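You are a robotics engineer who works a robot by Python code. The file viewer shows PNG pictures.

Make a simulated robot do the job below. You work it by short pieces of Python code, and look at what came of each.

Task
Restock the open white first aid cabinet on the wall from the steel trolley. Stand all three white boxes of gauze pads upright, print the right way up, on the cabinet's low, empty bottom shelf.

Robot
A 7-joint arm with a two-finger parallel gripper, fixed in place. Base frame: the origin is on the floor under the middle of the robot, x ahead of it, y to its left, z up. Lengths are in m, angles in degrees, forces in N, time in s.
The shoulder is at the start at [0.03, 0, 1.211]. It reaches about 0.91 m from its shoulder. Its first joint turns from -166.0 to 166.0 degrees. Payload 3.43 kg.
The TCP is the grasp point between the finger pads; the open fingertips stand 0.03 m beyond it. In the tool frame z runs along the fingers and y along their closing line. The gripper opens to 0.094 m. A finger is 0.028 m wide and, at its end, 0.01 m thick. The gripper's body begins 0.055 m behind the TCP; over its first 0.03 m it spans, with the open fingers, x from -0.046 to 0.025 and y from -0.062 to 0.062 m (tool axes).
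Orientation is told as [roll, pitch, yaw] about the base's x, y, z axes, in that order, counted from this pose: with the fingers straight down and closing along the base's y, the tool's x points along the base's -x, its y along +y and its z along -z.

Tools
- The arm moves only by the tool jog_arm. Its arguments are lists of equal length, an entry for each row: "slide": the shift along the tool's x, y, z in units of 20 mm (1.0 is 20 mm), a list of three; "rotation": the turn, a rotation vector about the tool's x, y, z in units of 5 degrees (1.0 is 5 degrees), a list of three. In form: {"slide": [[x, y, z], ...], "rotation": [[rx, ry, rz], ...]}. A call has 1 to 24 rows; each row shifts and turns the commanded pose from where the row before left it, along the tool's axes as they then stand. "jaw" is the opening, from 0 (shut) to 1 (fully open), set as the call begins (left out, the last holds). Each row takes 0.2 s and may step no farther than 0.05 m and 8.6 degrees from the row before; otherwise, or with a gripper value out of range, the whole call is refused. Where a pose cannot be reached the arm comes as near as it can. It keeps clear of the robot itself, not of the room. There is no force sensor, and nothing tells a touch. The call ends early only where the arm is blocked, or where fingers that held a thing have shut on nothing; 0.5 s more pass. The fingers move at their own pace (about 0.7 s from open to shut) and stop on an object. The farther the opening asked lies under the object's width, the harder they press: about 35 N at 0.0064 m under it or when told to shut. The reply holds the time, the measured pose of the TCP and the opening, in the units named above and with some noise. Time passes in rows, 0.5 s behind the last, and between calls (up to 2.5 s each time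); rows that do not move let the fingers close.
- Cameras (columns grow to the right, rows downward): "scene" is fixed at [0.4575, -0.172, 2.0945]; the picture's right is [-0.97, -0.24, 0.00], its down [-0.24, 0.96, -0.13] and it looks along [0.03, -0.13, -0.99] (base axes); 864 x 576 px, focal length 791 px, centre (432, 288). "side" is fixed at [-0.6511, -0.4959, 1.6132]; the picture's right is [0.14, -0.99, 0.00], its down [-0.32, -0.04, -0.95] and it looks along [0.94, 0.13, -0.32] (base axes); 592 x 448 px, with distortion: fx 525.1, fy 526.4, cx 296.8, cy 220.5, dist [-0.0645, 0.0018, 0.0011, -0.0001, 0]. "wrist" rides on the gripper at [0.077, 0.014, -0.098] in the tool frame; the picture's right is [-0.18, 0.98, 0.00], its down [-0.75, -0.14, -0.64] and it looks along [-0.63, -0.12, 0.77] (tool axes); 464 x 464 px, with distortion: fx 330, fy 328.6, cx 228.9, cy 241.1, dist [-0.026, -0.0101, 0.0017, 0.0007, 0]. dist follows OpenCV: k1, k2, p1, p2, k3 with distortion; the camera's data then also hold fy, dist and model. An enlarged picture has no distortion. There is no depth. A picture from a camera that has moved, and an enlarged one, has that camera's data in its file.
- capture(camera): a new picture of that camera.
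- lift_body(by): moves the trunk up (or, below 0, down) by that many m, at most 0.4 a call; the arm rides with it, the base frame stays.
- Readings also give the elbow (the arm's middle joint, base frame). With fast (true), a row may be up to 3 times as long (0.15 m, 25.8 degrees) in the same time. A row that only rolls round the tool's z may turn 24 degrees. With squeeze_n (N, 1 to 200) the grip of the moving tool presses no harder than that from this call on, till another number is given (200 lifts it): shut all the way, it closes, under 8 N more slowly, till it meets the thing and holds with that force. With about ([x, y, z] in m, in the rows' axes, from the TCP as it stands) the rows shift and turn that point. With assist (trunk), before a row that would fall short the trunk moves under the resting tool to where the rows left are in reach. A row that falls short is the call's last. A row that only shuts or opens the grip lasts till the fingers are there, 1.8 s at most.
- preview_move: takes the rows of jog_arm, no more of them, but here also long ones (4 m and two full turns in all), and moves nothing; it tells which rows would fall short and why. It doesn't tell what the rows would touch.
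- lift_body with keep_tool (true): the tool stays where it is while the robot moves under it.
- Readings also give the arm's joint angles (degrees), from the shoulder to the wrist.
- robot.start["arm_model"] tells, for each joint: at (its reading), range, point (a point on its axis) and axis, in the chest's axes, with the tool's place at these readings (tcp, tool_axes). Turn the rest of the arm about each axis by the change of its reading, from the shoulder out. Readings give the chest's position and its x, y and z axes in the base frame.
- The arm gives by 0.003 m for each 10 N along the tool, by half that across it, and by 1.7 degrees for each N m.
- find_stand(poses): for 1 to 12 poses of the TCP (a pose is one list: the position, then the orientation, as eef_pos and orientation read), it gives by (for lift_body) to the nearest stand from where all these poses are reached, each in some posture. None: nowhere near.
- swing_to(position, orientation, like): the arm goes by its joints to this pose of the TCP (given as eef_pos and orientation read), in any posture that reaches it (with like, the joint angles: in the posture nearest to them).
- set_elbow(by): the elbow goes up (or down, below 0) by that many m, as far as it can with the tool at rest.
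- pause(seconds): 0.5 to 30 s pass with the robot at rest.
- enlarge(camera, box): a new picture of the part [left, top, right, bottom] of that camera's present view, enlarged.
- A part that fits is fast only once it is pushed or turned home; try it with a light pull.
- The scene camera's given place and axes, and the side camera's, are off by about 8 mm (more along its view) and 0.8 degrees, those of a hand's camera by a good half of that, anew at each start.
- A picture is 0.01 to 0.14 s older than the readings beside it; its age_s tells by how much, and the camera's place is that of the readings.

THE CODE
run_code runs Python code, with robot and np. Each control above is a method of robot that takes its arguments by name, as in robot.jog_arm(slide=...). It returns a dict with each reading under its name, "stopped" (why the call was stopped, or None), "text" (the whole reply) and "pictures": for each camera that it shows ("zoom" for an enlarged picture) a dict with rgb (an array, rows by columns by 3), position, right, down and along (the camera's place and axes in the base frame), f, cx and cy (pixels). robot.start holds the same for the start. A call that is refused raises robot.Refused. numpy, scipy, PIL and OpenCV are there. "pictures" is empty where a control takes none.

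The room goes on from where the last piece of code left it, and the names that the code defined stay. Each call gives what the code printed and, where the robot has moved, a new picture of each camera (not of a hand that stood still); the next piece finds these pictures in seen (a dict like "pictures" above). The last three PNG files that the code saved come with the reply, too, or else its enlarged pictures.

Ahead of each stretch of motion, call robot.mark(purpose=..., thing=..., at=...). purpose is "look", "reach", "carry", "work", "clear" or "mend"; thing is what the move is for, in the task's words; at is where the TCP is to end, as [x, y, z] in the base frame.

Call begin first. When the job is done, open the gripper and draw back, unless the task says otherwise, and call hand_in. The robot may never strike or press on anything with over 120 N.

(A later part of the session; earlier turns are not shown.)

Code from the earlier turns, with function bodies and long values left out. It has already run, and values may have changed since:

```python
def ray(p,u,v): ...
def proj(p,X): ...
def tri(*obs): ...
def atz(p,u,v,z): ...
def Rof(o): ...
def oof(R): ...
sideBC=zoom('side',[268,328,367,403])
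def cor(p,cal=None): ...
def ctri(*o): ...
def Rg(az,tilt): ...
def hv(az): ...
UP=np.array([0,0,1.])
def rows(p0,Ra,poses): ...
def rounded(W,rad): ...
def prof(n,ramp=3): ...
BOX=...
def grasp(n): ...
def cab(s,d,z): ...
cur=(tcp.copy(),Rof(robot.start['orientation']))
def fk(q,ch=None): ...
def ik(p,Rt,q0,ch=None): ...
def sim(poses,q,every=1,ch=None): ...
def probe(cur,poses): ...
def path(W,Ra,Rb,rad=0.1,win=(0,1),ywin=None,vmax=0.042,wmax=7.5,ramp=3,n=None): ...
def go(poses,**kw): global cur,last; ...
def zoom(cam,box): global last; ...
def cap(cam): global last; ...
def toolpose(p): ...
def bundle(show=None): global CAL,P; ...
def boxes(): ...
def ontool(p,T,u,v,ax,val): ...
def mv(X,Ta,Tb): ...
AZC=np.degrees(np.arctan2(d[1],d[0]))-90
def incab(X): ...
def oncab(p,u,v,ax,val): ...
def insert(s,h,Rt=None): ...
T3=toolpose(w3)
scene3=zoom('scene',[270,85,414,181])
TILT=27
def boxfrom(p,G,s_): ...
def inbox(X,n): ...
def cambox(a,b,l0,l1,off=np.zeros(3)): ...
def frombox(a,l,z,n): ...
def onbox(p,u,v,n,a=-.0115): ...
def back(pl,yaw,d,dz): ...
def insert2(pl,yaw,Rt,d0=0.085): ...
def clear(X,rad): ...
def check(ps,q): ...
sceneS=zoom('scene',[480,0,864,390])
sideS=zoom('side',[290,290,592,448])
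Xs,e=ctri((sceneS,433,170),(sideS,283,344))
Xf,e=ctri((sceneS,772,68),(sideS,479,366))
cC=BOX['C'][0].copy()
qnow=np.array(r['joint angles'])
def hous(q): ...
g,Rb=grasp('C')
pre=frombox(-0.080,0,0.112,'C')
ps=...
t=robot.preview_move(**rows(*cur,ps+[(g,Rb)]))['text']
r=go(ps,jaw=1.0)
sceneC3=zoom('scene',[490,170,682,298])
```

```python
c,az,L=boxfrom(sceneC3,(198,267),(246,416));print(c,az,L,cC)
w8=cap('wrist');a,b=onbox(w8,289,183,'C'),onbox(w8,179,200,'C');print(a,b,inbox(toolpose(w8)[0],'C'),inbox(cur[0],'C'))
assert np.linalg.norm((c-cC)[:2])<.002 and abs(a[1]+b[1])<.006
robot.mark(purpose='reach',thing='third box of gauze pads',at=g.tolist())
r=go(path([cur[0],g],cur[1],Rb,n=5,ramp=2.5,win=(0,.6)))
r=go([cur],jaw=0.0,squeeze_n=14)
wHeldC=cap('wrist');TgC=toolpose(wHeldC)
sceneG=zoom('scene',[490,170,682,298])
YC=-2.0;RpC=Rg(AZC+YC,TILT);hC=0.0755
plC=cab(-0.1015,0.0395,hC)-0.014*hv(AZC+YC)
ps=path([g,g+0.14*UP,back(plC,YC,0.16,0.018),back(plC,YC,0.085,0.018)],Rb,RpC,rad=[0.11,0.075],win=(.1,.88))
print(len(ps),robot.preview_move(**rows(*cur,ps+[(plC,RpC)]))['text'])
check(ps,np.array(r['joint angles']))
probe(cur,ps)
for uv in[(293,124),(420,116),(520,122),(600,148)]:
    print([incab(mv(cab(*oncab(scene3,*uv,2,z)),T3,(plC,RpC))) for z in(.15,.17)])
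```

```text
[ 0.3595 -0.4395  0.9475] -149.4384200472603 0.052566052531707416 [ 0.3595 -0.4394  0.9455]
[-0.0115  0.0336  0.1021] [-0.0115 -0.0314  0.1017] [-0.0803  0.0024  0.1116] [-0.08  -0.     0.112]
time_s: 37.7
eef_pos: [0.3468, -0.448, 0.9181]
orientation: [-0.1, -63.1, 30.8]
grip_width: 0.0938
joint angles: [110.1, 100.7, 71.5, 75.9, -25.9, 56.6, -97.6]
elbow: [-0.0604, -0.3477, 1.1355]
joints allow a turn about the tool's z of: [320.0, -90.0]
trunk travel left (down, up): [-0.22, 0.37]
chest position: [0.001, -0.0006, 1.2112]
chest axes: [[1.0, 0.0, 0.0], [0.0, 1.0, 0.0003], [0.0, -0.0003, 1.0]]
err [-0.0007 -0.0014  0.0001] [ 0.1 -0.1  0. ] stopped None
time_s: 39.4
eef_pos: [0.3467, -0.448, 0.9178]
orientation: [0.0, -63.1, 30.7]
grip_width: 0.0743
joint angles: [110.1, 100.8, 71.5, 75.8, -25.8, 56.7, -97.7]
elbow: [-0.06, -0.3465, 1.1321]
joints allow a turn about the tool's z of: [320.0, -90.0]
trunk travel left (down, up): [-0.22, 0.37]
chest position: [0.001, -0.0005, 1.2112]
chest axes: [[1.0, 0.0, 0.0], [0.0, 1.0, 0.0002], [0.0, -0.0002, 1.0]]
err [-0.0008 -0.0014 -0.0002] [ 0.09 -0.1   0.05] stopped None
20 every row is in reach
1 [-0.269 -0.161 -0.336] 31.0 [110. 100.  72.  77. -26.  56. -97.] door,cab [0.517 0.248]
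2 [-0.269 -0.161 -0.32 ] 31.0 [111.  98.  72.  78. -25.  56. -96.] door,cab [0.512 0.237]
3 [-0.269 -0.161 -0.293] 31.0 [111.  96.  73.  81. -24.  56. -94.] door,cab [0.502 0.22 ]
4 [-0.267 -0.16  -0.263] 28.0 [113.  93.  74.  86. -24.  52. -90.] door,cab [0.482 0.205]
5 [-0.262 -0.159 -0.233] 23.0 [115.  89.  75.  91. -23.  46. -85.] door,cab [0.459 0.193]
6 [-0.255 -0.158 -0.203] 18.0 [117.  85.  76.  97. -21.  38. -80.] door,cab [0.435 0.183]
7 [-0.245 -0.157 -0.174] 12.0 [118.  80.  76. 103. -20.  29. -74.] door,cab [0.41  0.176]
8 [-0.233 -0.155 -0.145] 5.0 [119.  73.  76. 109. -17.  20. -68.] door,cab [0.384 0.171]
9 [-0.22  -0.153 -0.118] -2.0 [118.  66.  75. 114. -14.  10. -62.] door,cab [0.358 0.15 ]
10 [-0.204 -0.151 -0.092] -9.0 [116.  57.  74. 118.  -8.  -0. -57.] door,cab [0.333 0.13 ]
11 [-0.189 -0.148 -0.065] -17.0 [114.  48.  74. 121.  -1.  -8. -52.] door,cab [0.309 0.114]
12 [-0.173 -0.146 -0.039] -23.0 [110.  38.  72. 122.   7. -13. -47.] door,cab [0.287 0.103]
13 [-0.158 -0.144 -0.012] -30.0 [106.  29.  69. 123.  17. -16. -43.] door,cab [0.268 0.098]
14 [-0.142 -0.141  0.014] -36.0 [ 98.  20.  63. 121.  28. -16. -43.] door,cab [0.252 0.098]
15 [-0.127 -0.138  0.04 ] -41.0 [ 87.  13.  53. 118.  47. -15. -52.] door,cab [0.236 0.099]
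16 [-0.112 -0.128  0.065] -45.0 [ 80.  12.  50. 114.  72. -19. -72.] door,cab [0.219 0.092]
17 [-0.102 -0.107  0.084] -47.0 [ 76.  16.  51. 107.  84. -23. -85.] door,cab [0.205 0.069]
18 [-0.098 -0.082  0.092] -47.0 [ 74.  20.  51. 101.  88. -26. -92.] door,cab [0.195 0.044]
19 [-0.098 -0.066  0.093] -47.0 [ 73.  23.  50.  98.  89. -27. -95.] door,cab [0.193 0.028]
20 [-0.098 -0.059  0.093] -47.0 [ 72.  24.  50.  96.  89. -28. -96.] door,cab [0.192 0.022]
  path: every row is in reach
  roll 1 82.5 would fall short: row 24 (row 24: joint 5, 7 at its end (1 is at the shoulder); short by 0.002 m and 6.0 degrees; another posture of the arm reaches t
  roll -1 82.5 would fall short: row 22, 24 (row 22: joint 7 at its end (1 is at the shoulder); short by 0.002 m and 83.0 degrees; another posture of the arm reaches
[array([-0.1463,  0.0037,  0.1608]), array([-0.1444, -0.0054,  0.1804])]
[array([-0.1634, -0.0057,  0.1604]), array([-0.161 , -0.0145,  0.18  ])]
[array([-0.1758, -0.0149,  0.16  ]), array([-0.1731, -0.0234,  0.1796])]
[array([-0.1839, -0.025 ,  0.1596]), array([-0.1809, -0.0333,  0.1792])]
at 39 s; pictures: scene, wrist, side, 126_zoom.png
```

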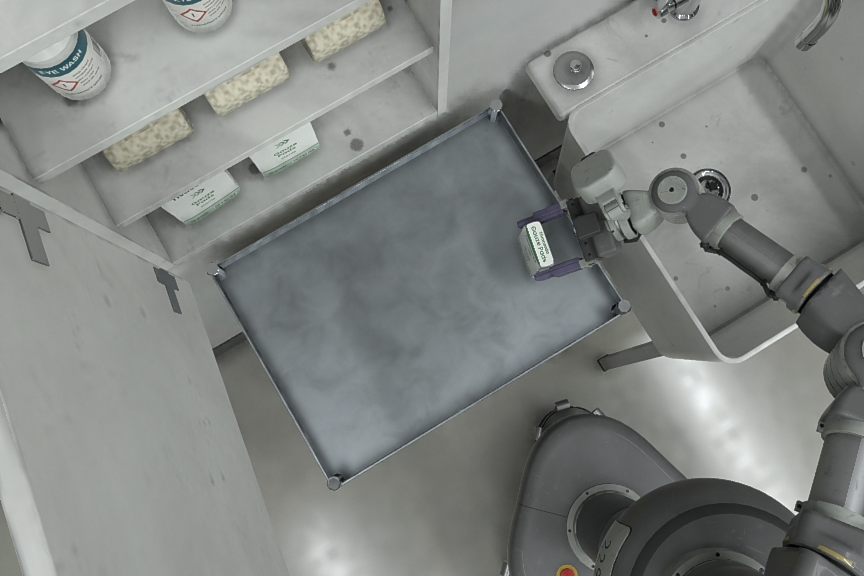

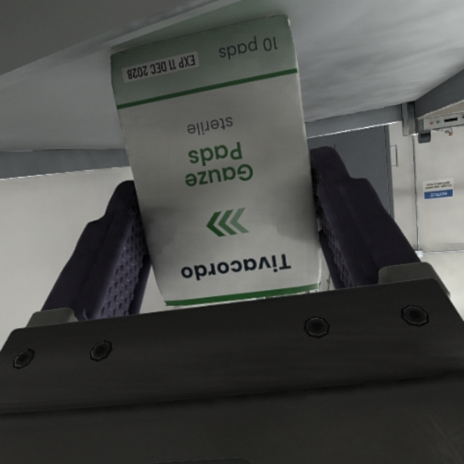

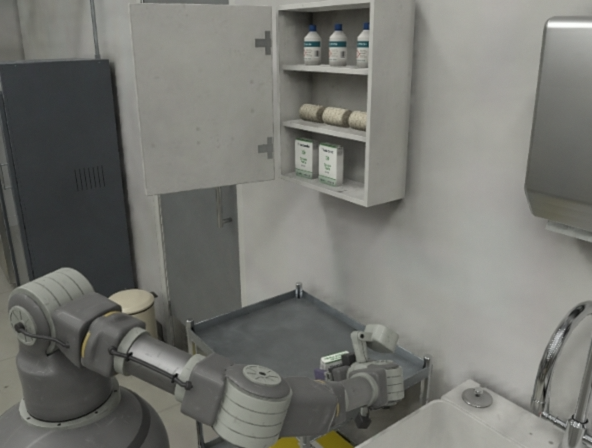

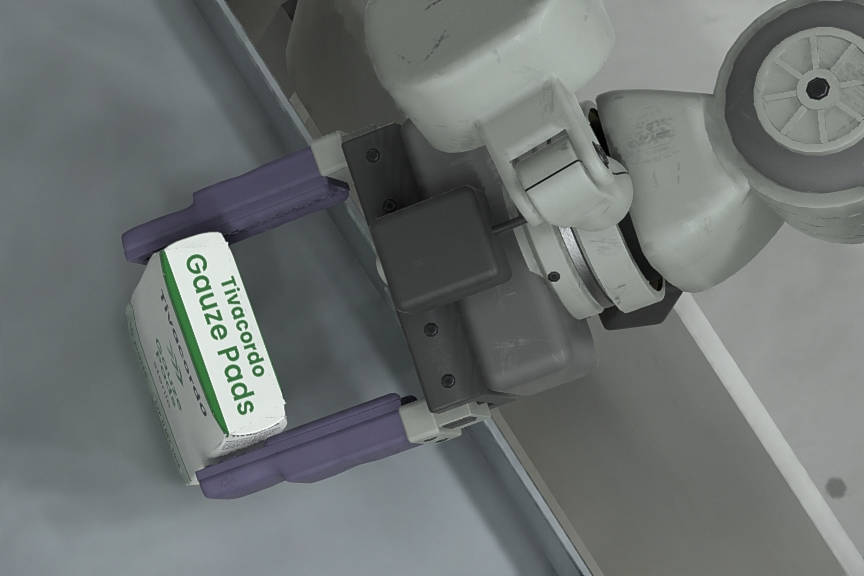

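```python
plC=cab(-0.101,0.0385,hC)-0.0145*hv(AZC+YC)
ps=path([g,g+0.14*UP,back(plC,YC,0.16,0.018),back(plC,YC,0.085,0.018)],Rb,RpC,rad=[0.11,0.075],win=(.1,.88))
robot.mark(purpose='carry',thing='third box of gauze pads',at=plC.tolist())
r=go(ps)
scene9=zoom('scene',[260,50,500,230]);side9=zoom('side',[280,105,400,210])
```

```text
time_s: 43.9
eef_pos: [0.54, -0.3933, 1.3572]
orientation: [-0.4, -63.0, -46.8]
grip_width: 0.0742
joint angles: [60.8, 19.5, 34.1, 96.3, 95.7, -21.8, -97.6]
elbow: [0.124, -0.1212, 1.5437]
joints allow a turn about the tool's z of: [270.0, -70.0]
trunk travel left (down, up): [-0.22, 0.37]
chest position: [0.0012, -0.0004, 1.2108]
chest axes: [[1.0, 0.0, -0.0002], [0.0, 1.0, 0.0001], [0.0002, -0.0001, 1.0]]
err [0.0005 0.0021 0.0032] [ 0.25 -0.   -0.08] stopped None
at 44 s; pictures: scene, wrist, side, 133_zoom.png, 134_zoom.png
```

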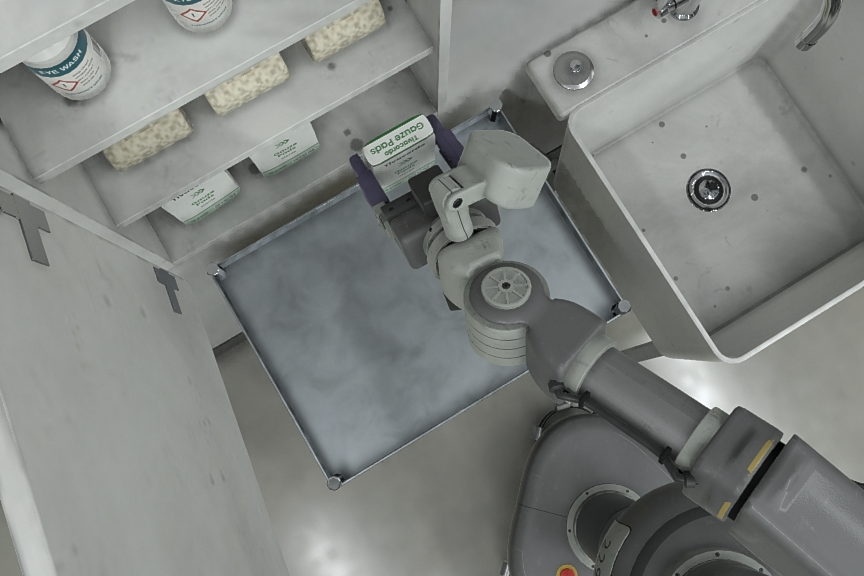

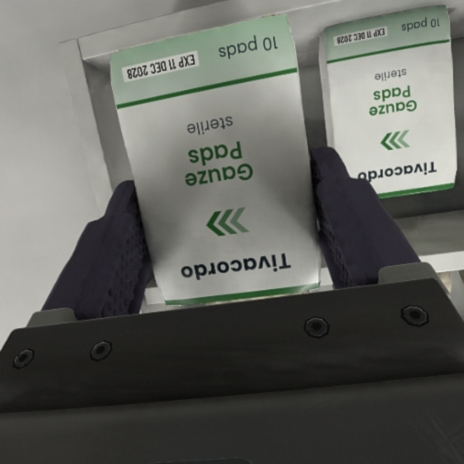

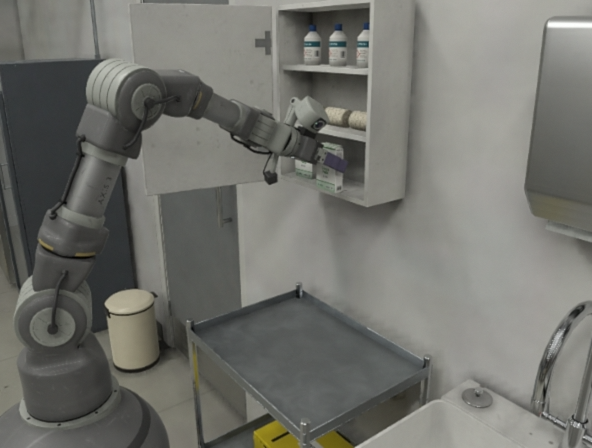

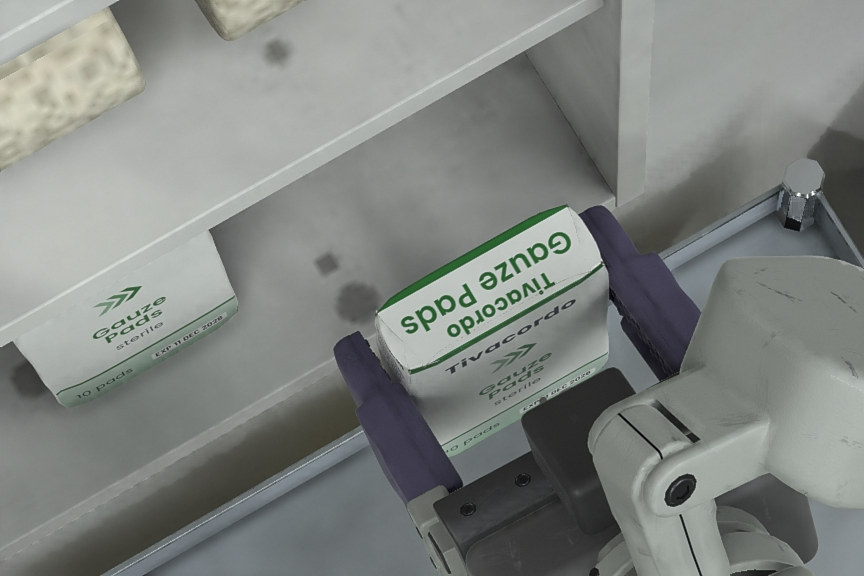

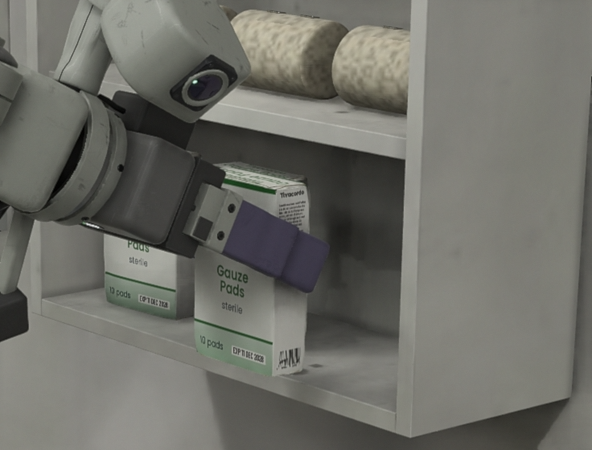

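```python
w9=cap('wrist');T9=toolpose(w9);print('tcp',incab(T9[0]),incab(cur[0]),incab(ps[-1][0]))
for a,b in(((117,107),(272,343)),((298,71),(194,318))):
    X,e=ctri((w9,*a),(side9,*b));print('line',incab(X),e)
X,e=ctri((scene9,605,264),(side9,276,192));print('stripe R',incab(X),e)
print('line on tray',onbox(wHeldC,117,107,'C',-.011),onbox(wHeldC,298,71,'C',-.011),onbox(sideBC,332,399,'C',-.011),onbox(sideBC,492,354,'C',-.011))
print('finger R tip',oncab(scene9,592,210,2,.093),'L',oncab(scene9,346,339,2,.093))
print('edge',oncab(w9,82,59,1,0),'neighbour line',oncab(w9,326,62,1,.0295))
```

```text
tcp [-0.0944 -0.0609  0.0958] [-0.0975 -0.0609  0.0935] [-0.0975 -0.0609  0.0935]
line [-0.1289 -0.0572  0.0418] [0.0005, 0.0005]
line [-0.0606 -0.0561  0.042 ] [0.0007, 0.0007]
stripe R [-0.1287 -0.0565  0.1236] [0.0002, 0.0002]
line on tray [-0.011  -0.0354  0.0197] [-0.011   0.0325  0.0199] [-0.011   0.0336  0.0187] [-0.011  -0.0351  0.0188]
finger R tip [-0.1399 -0.0304  0.093 ] L [-0.0534 -0.027   0.093 ]
edge [-0.1669  0.      0.0008] neighbour line [-0.0345  0.0295  0.0214]
at 44 s; pictures: none, as the robot has not moved
```

```python
plC=plC-0.0017*UP-0.001*hv(AZC+90)
robot.mark(purpose='carry',thing='third box of gauze pads',at=plC.tolist())
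r=go(insert2(plC,YC,RpC))
print(incab(r['eef_pos']),incab(plC))
scene10=zoom('scene',[290,10,530,190]);side10=zoom('side',[280,105,400,210])
```

```text
time_s: 46.0
eef_pos: [0.5966, -0.4585, 1.3365]
orientation: [0.0, -63.1, -47.1]
grip_width: 0.0742
joint angles: [57.6, 34.4, 34.0, 78.4, 98.5, -24.5, -108.6]
elbow: [0.1716, -0.1817, 1.4942]
joints allow a turn about the tool's z of: [320.0, -60.0]
trunk travel left (down, up): [-0.22, 0.37]
chest position: [0.0009, -0.0003, 1.2108]
chest axes: [[1.0, 0.0, 0.0001], [0.0, 1.0, 0.0], [-0.0001, 0.0, 1.0]]
err [-0.0002 -0.0003  0.0022] [ 0.12 -0.1   0.06] stopped None
[-0.1018  0.0241  0.076 ] [-0.1015  0.024   0.0738]
at 46 s; pictures: scene, wrist, side, 138_zoom.png, 139_zoom.png
```

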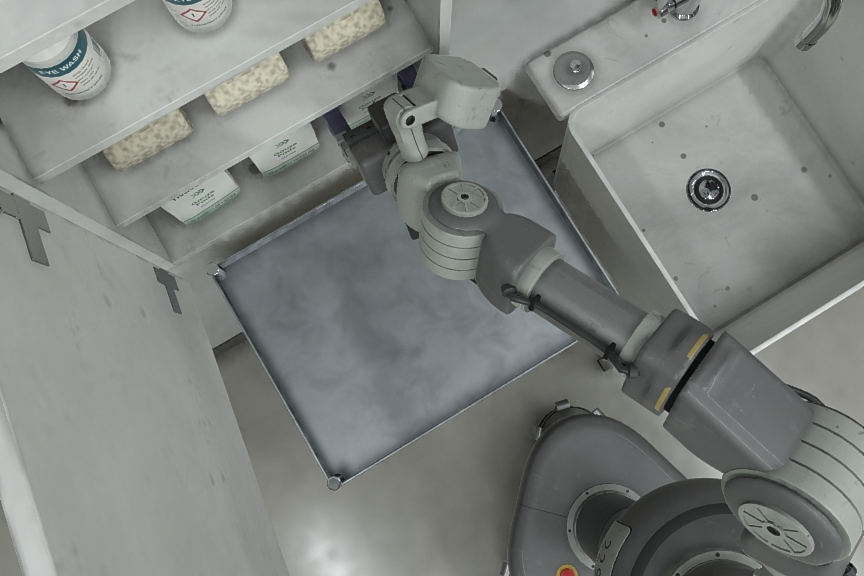

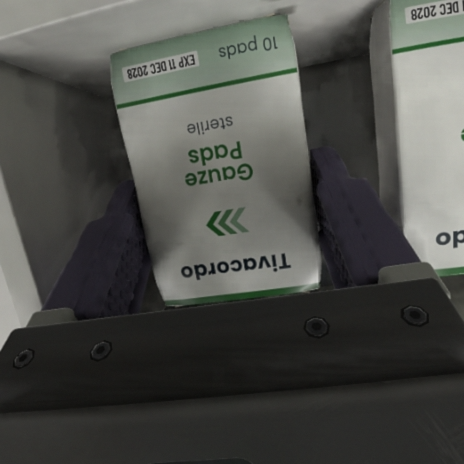

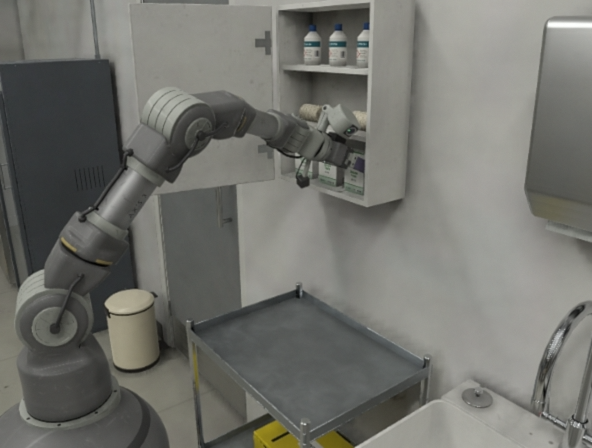

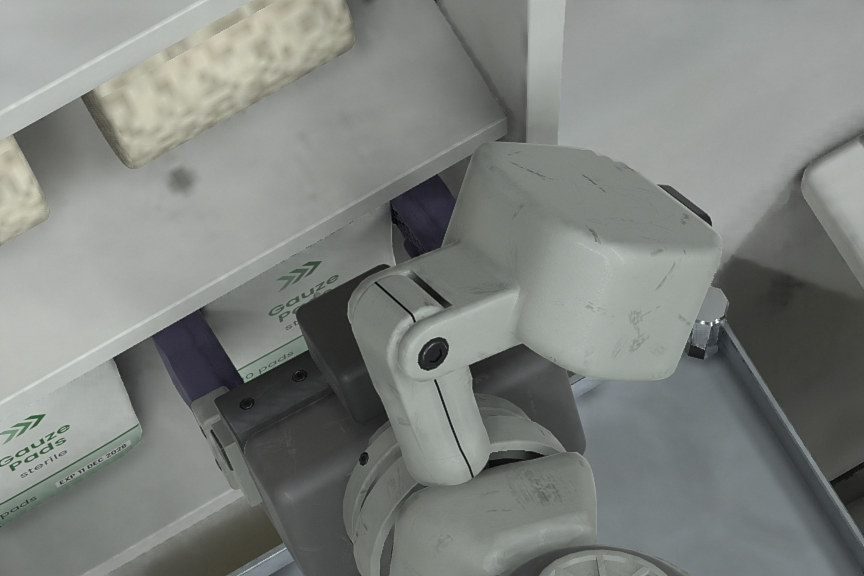

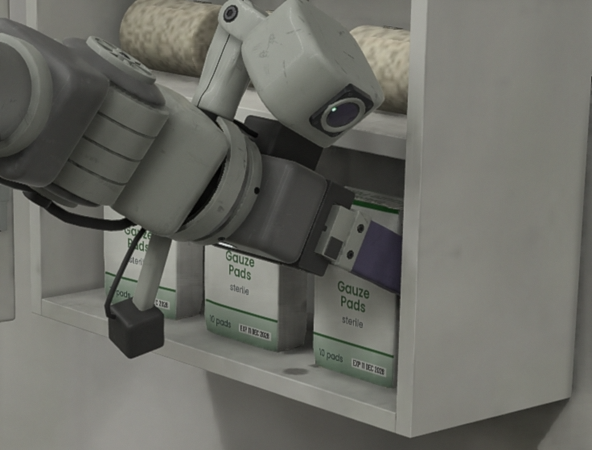

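```python
w10=cap('wrist');zs=[]
for a,b in(((117,107),(393,357)),((298,71),(314,332))):
    X,e=ctri((w10,*a),(side10,*b));print('line',incab(X),e);zs.append(incab(X)[2])
print('edge',oncab(w10,3,37,1,0),'neighbour line',oncab(w10,392,53,1,.0295))
assert np.mean(zs)<0.0225
robot.mark(purpose='clear',thing='third box of gauze pads',at=back(plC,YC,0.17,0.015).tolist())
r=go([cur],jaw=0.90)
side11=zoom('side',[280,105,400,210])
```

```text
line [-0.1346  0.0287  0.0208] [0.0007, 0.0007]
line [-0.0667  0.03    0.0212] [0.0008, 0.0008]
edge [-0.1528  0.      0.0015] neighbour line [-0.035   0.0295  0.0222]
time_s: 46.9
eef_pos: [0.598, -0.4573, 1.3335]
orientation: [0.0, -63.1, -47.1]
grip_width: 0.0844
joint angles: [57.5, 34.4, 33.8, 78.6, 98.1, -24.4, -108.1]
elbow: [0.1716, -0.1817, 1.4942]
joints allow a turn about the tool's z of: [320.0, -60.0]
trunk travel left (down, up): [-0.22, 0.37]
chest position: [0.0012, -0.0004, 1.2107]
chest axes: [[1.0, 0.0001, -0.0001], [-0.0001, 1.0, 0.0001], [0.0001, -0.0001, 1.0]]
err [ 0.0012  0.0009 -0.0008] [ 0.12 -0.1   0.06] stopped None
at 47 s; pictures: scene, wrist, side, 143_zoom.png
```

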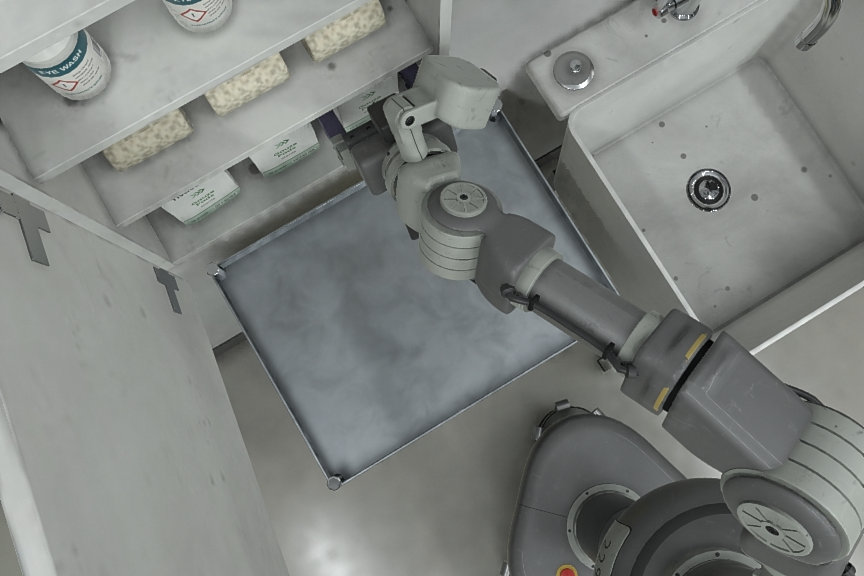

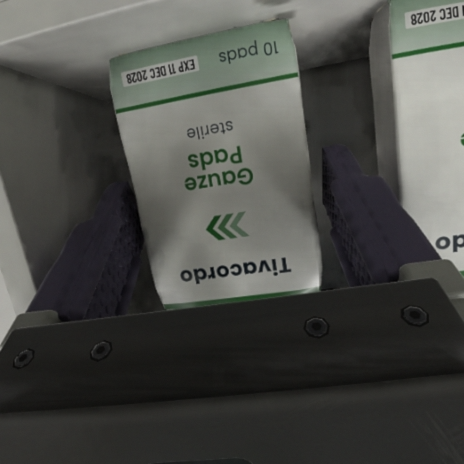

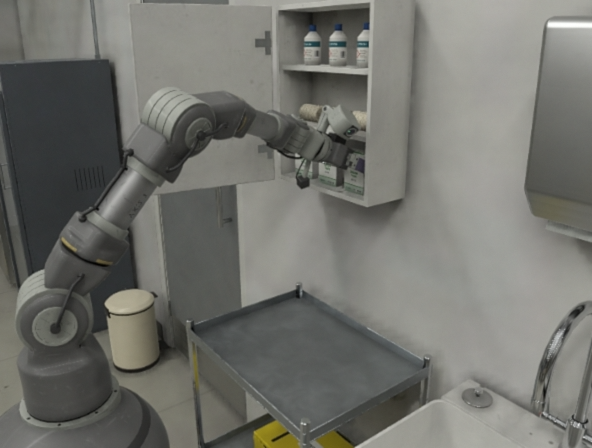

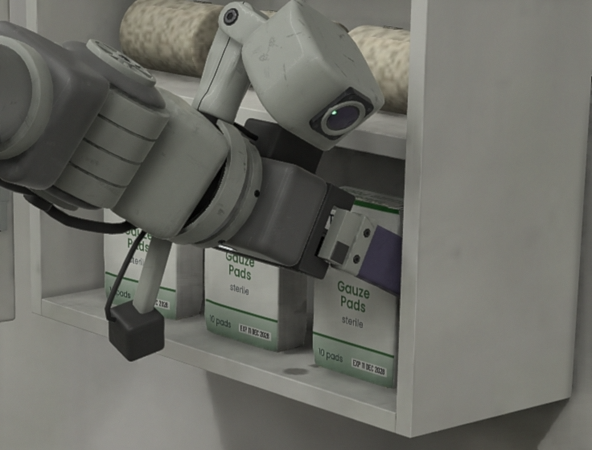

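```python
ps=[(back(plC,YC,d,0.1*d),RpC) for d in(.008,.025,.052,.086,.124,.158,.18,.19)]
t=robot.preview_move(**rows(*cur,ps))['text'];print(t);assert t.startswith('every')
robot.mark(purpose='clear',thing='third box of gauze pads',at=ps[-1][0].tolist())
r=go(ps)
sideF=zoom('side',[265,95,405,215]);sceneF=zoom('scene',[70,0,490,300])
```

```text
every row is in reach
time_s: 49.0
eef_pos: [0.4681, -0.3191, 1.3548]
orientation: [0.0, -63.2, -47.1]
grip_width: 0.0844
joint angles: [60.4, 2.3, 30.7, 116.2, 87.9, -16.0, -80.9]
elbow: [0.0691, -0.0308, 1.5731]
joints allow a turn about the tool's z of: [250.0, -90.0]
trunk travel left (down, up): [-0.22, 0.37]
chest position: [0.0013, -0.0006, 1.2108]
chest axes: [[1.0, 0.0, -0.0003], [0.0, 1.0, 0.0002], [0.0003, -0.0002, 1.0]]
err [0.001  0.0002 0.0015] [ 0.12 -0.2   0.06] stopped None
at 49 s; pictures: scene, wrist, side, 147_zoom.png, 148_zoom.png
```

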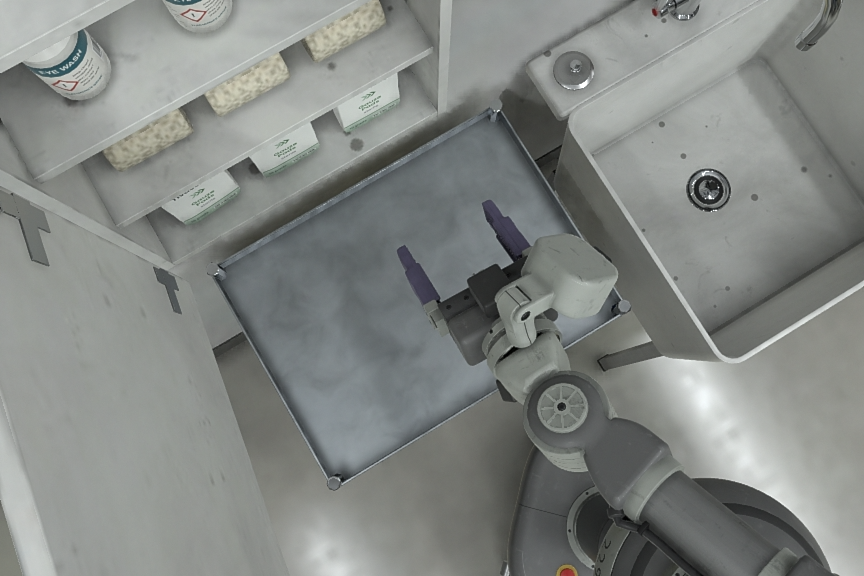

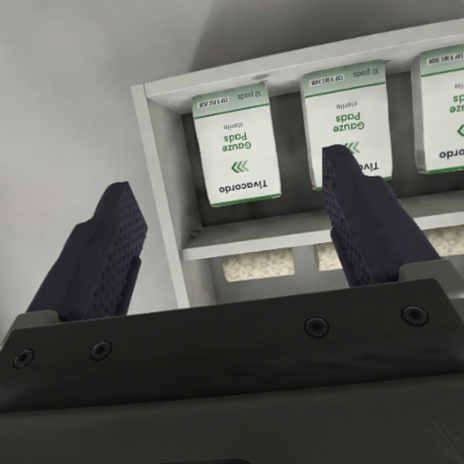

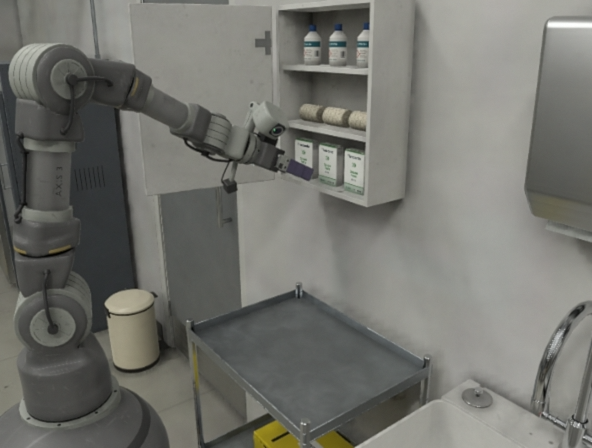

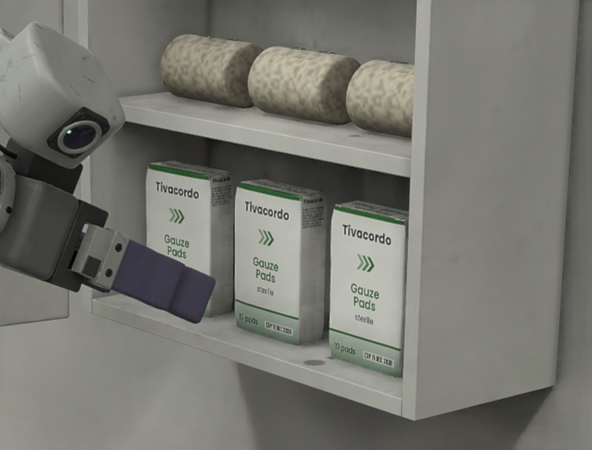

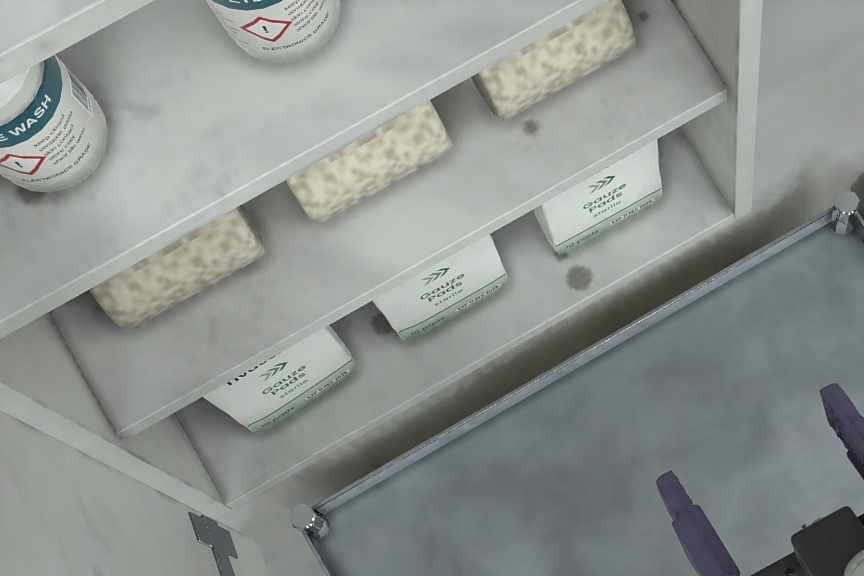

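```python
sceneL=zoom('scene',[140,140,284,236]);sideL=zoom('side',[280,125,379,200])
for n,a,b in(('left',(287,367),(184,216)),('mid',(450,269),(273,239)),('right',(615,176),(374,265))):
    X,e=ctri((sceneF,*a),(sideF,*b));print(n,'chevron',incab(X),e)
print(oncab(sceneF,355,358,2,.0205),oncab(sceneF,247,425,2,.0205))
```

```text
left chevron [0.0909 0.0265 0.0719] [0.0016, 0.0016]
mid chevron [-0.008   0.0281  0.0716] [0.0003, 0.0003]
right chevron [-0.1092  0.0276  0.0716] [0.0002, 0.0002]
[0.0623 0.0299 0.0205] [0.1324 0.0272 0.0205]
at 49 s; pictures: 150_zoom.png, 151_zoom.png
```

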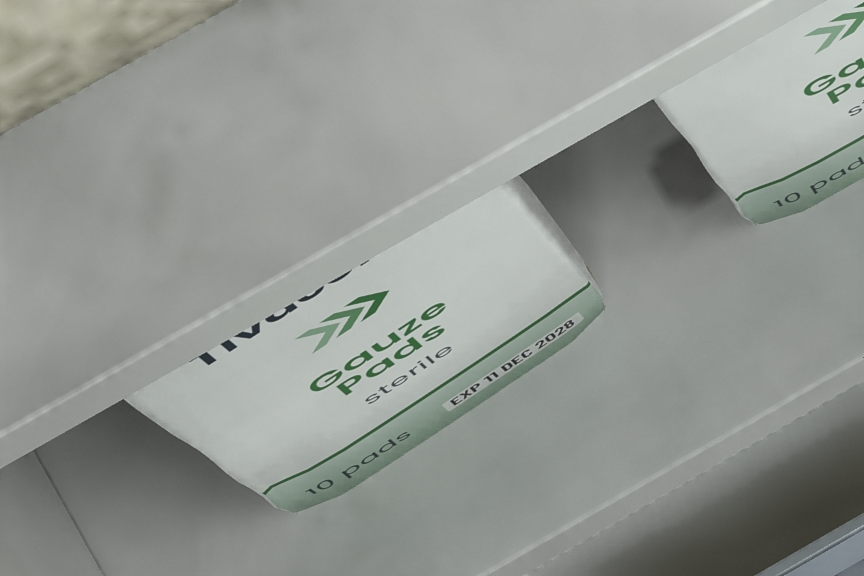

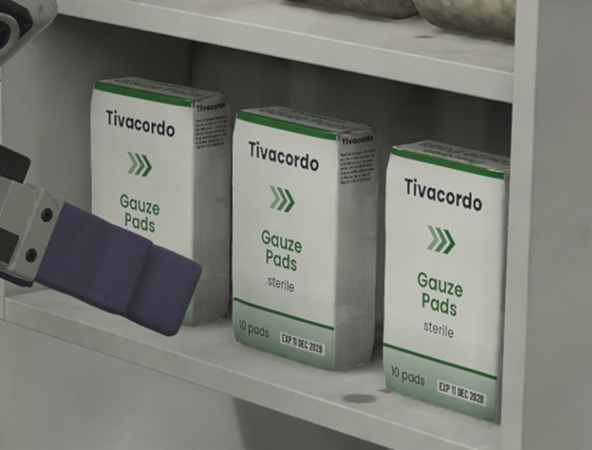

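Request:
hand_in()

```text
Handed in.
```

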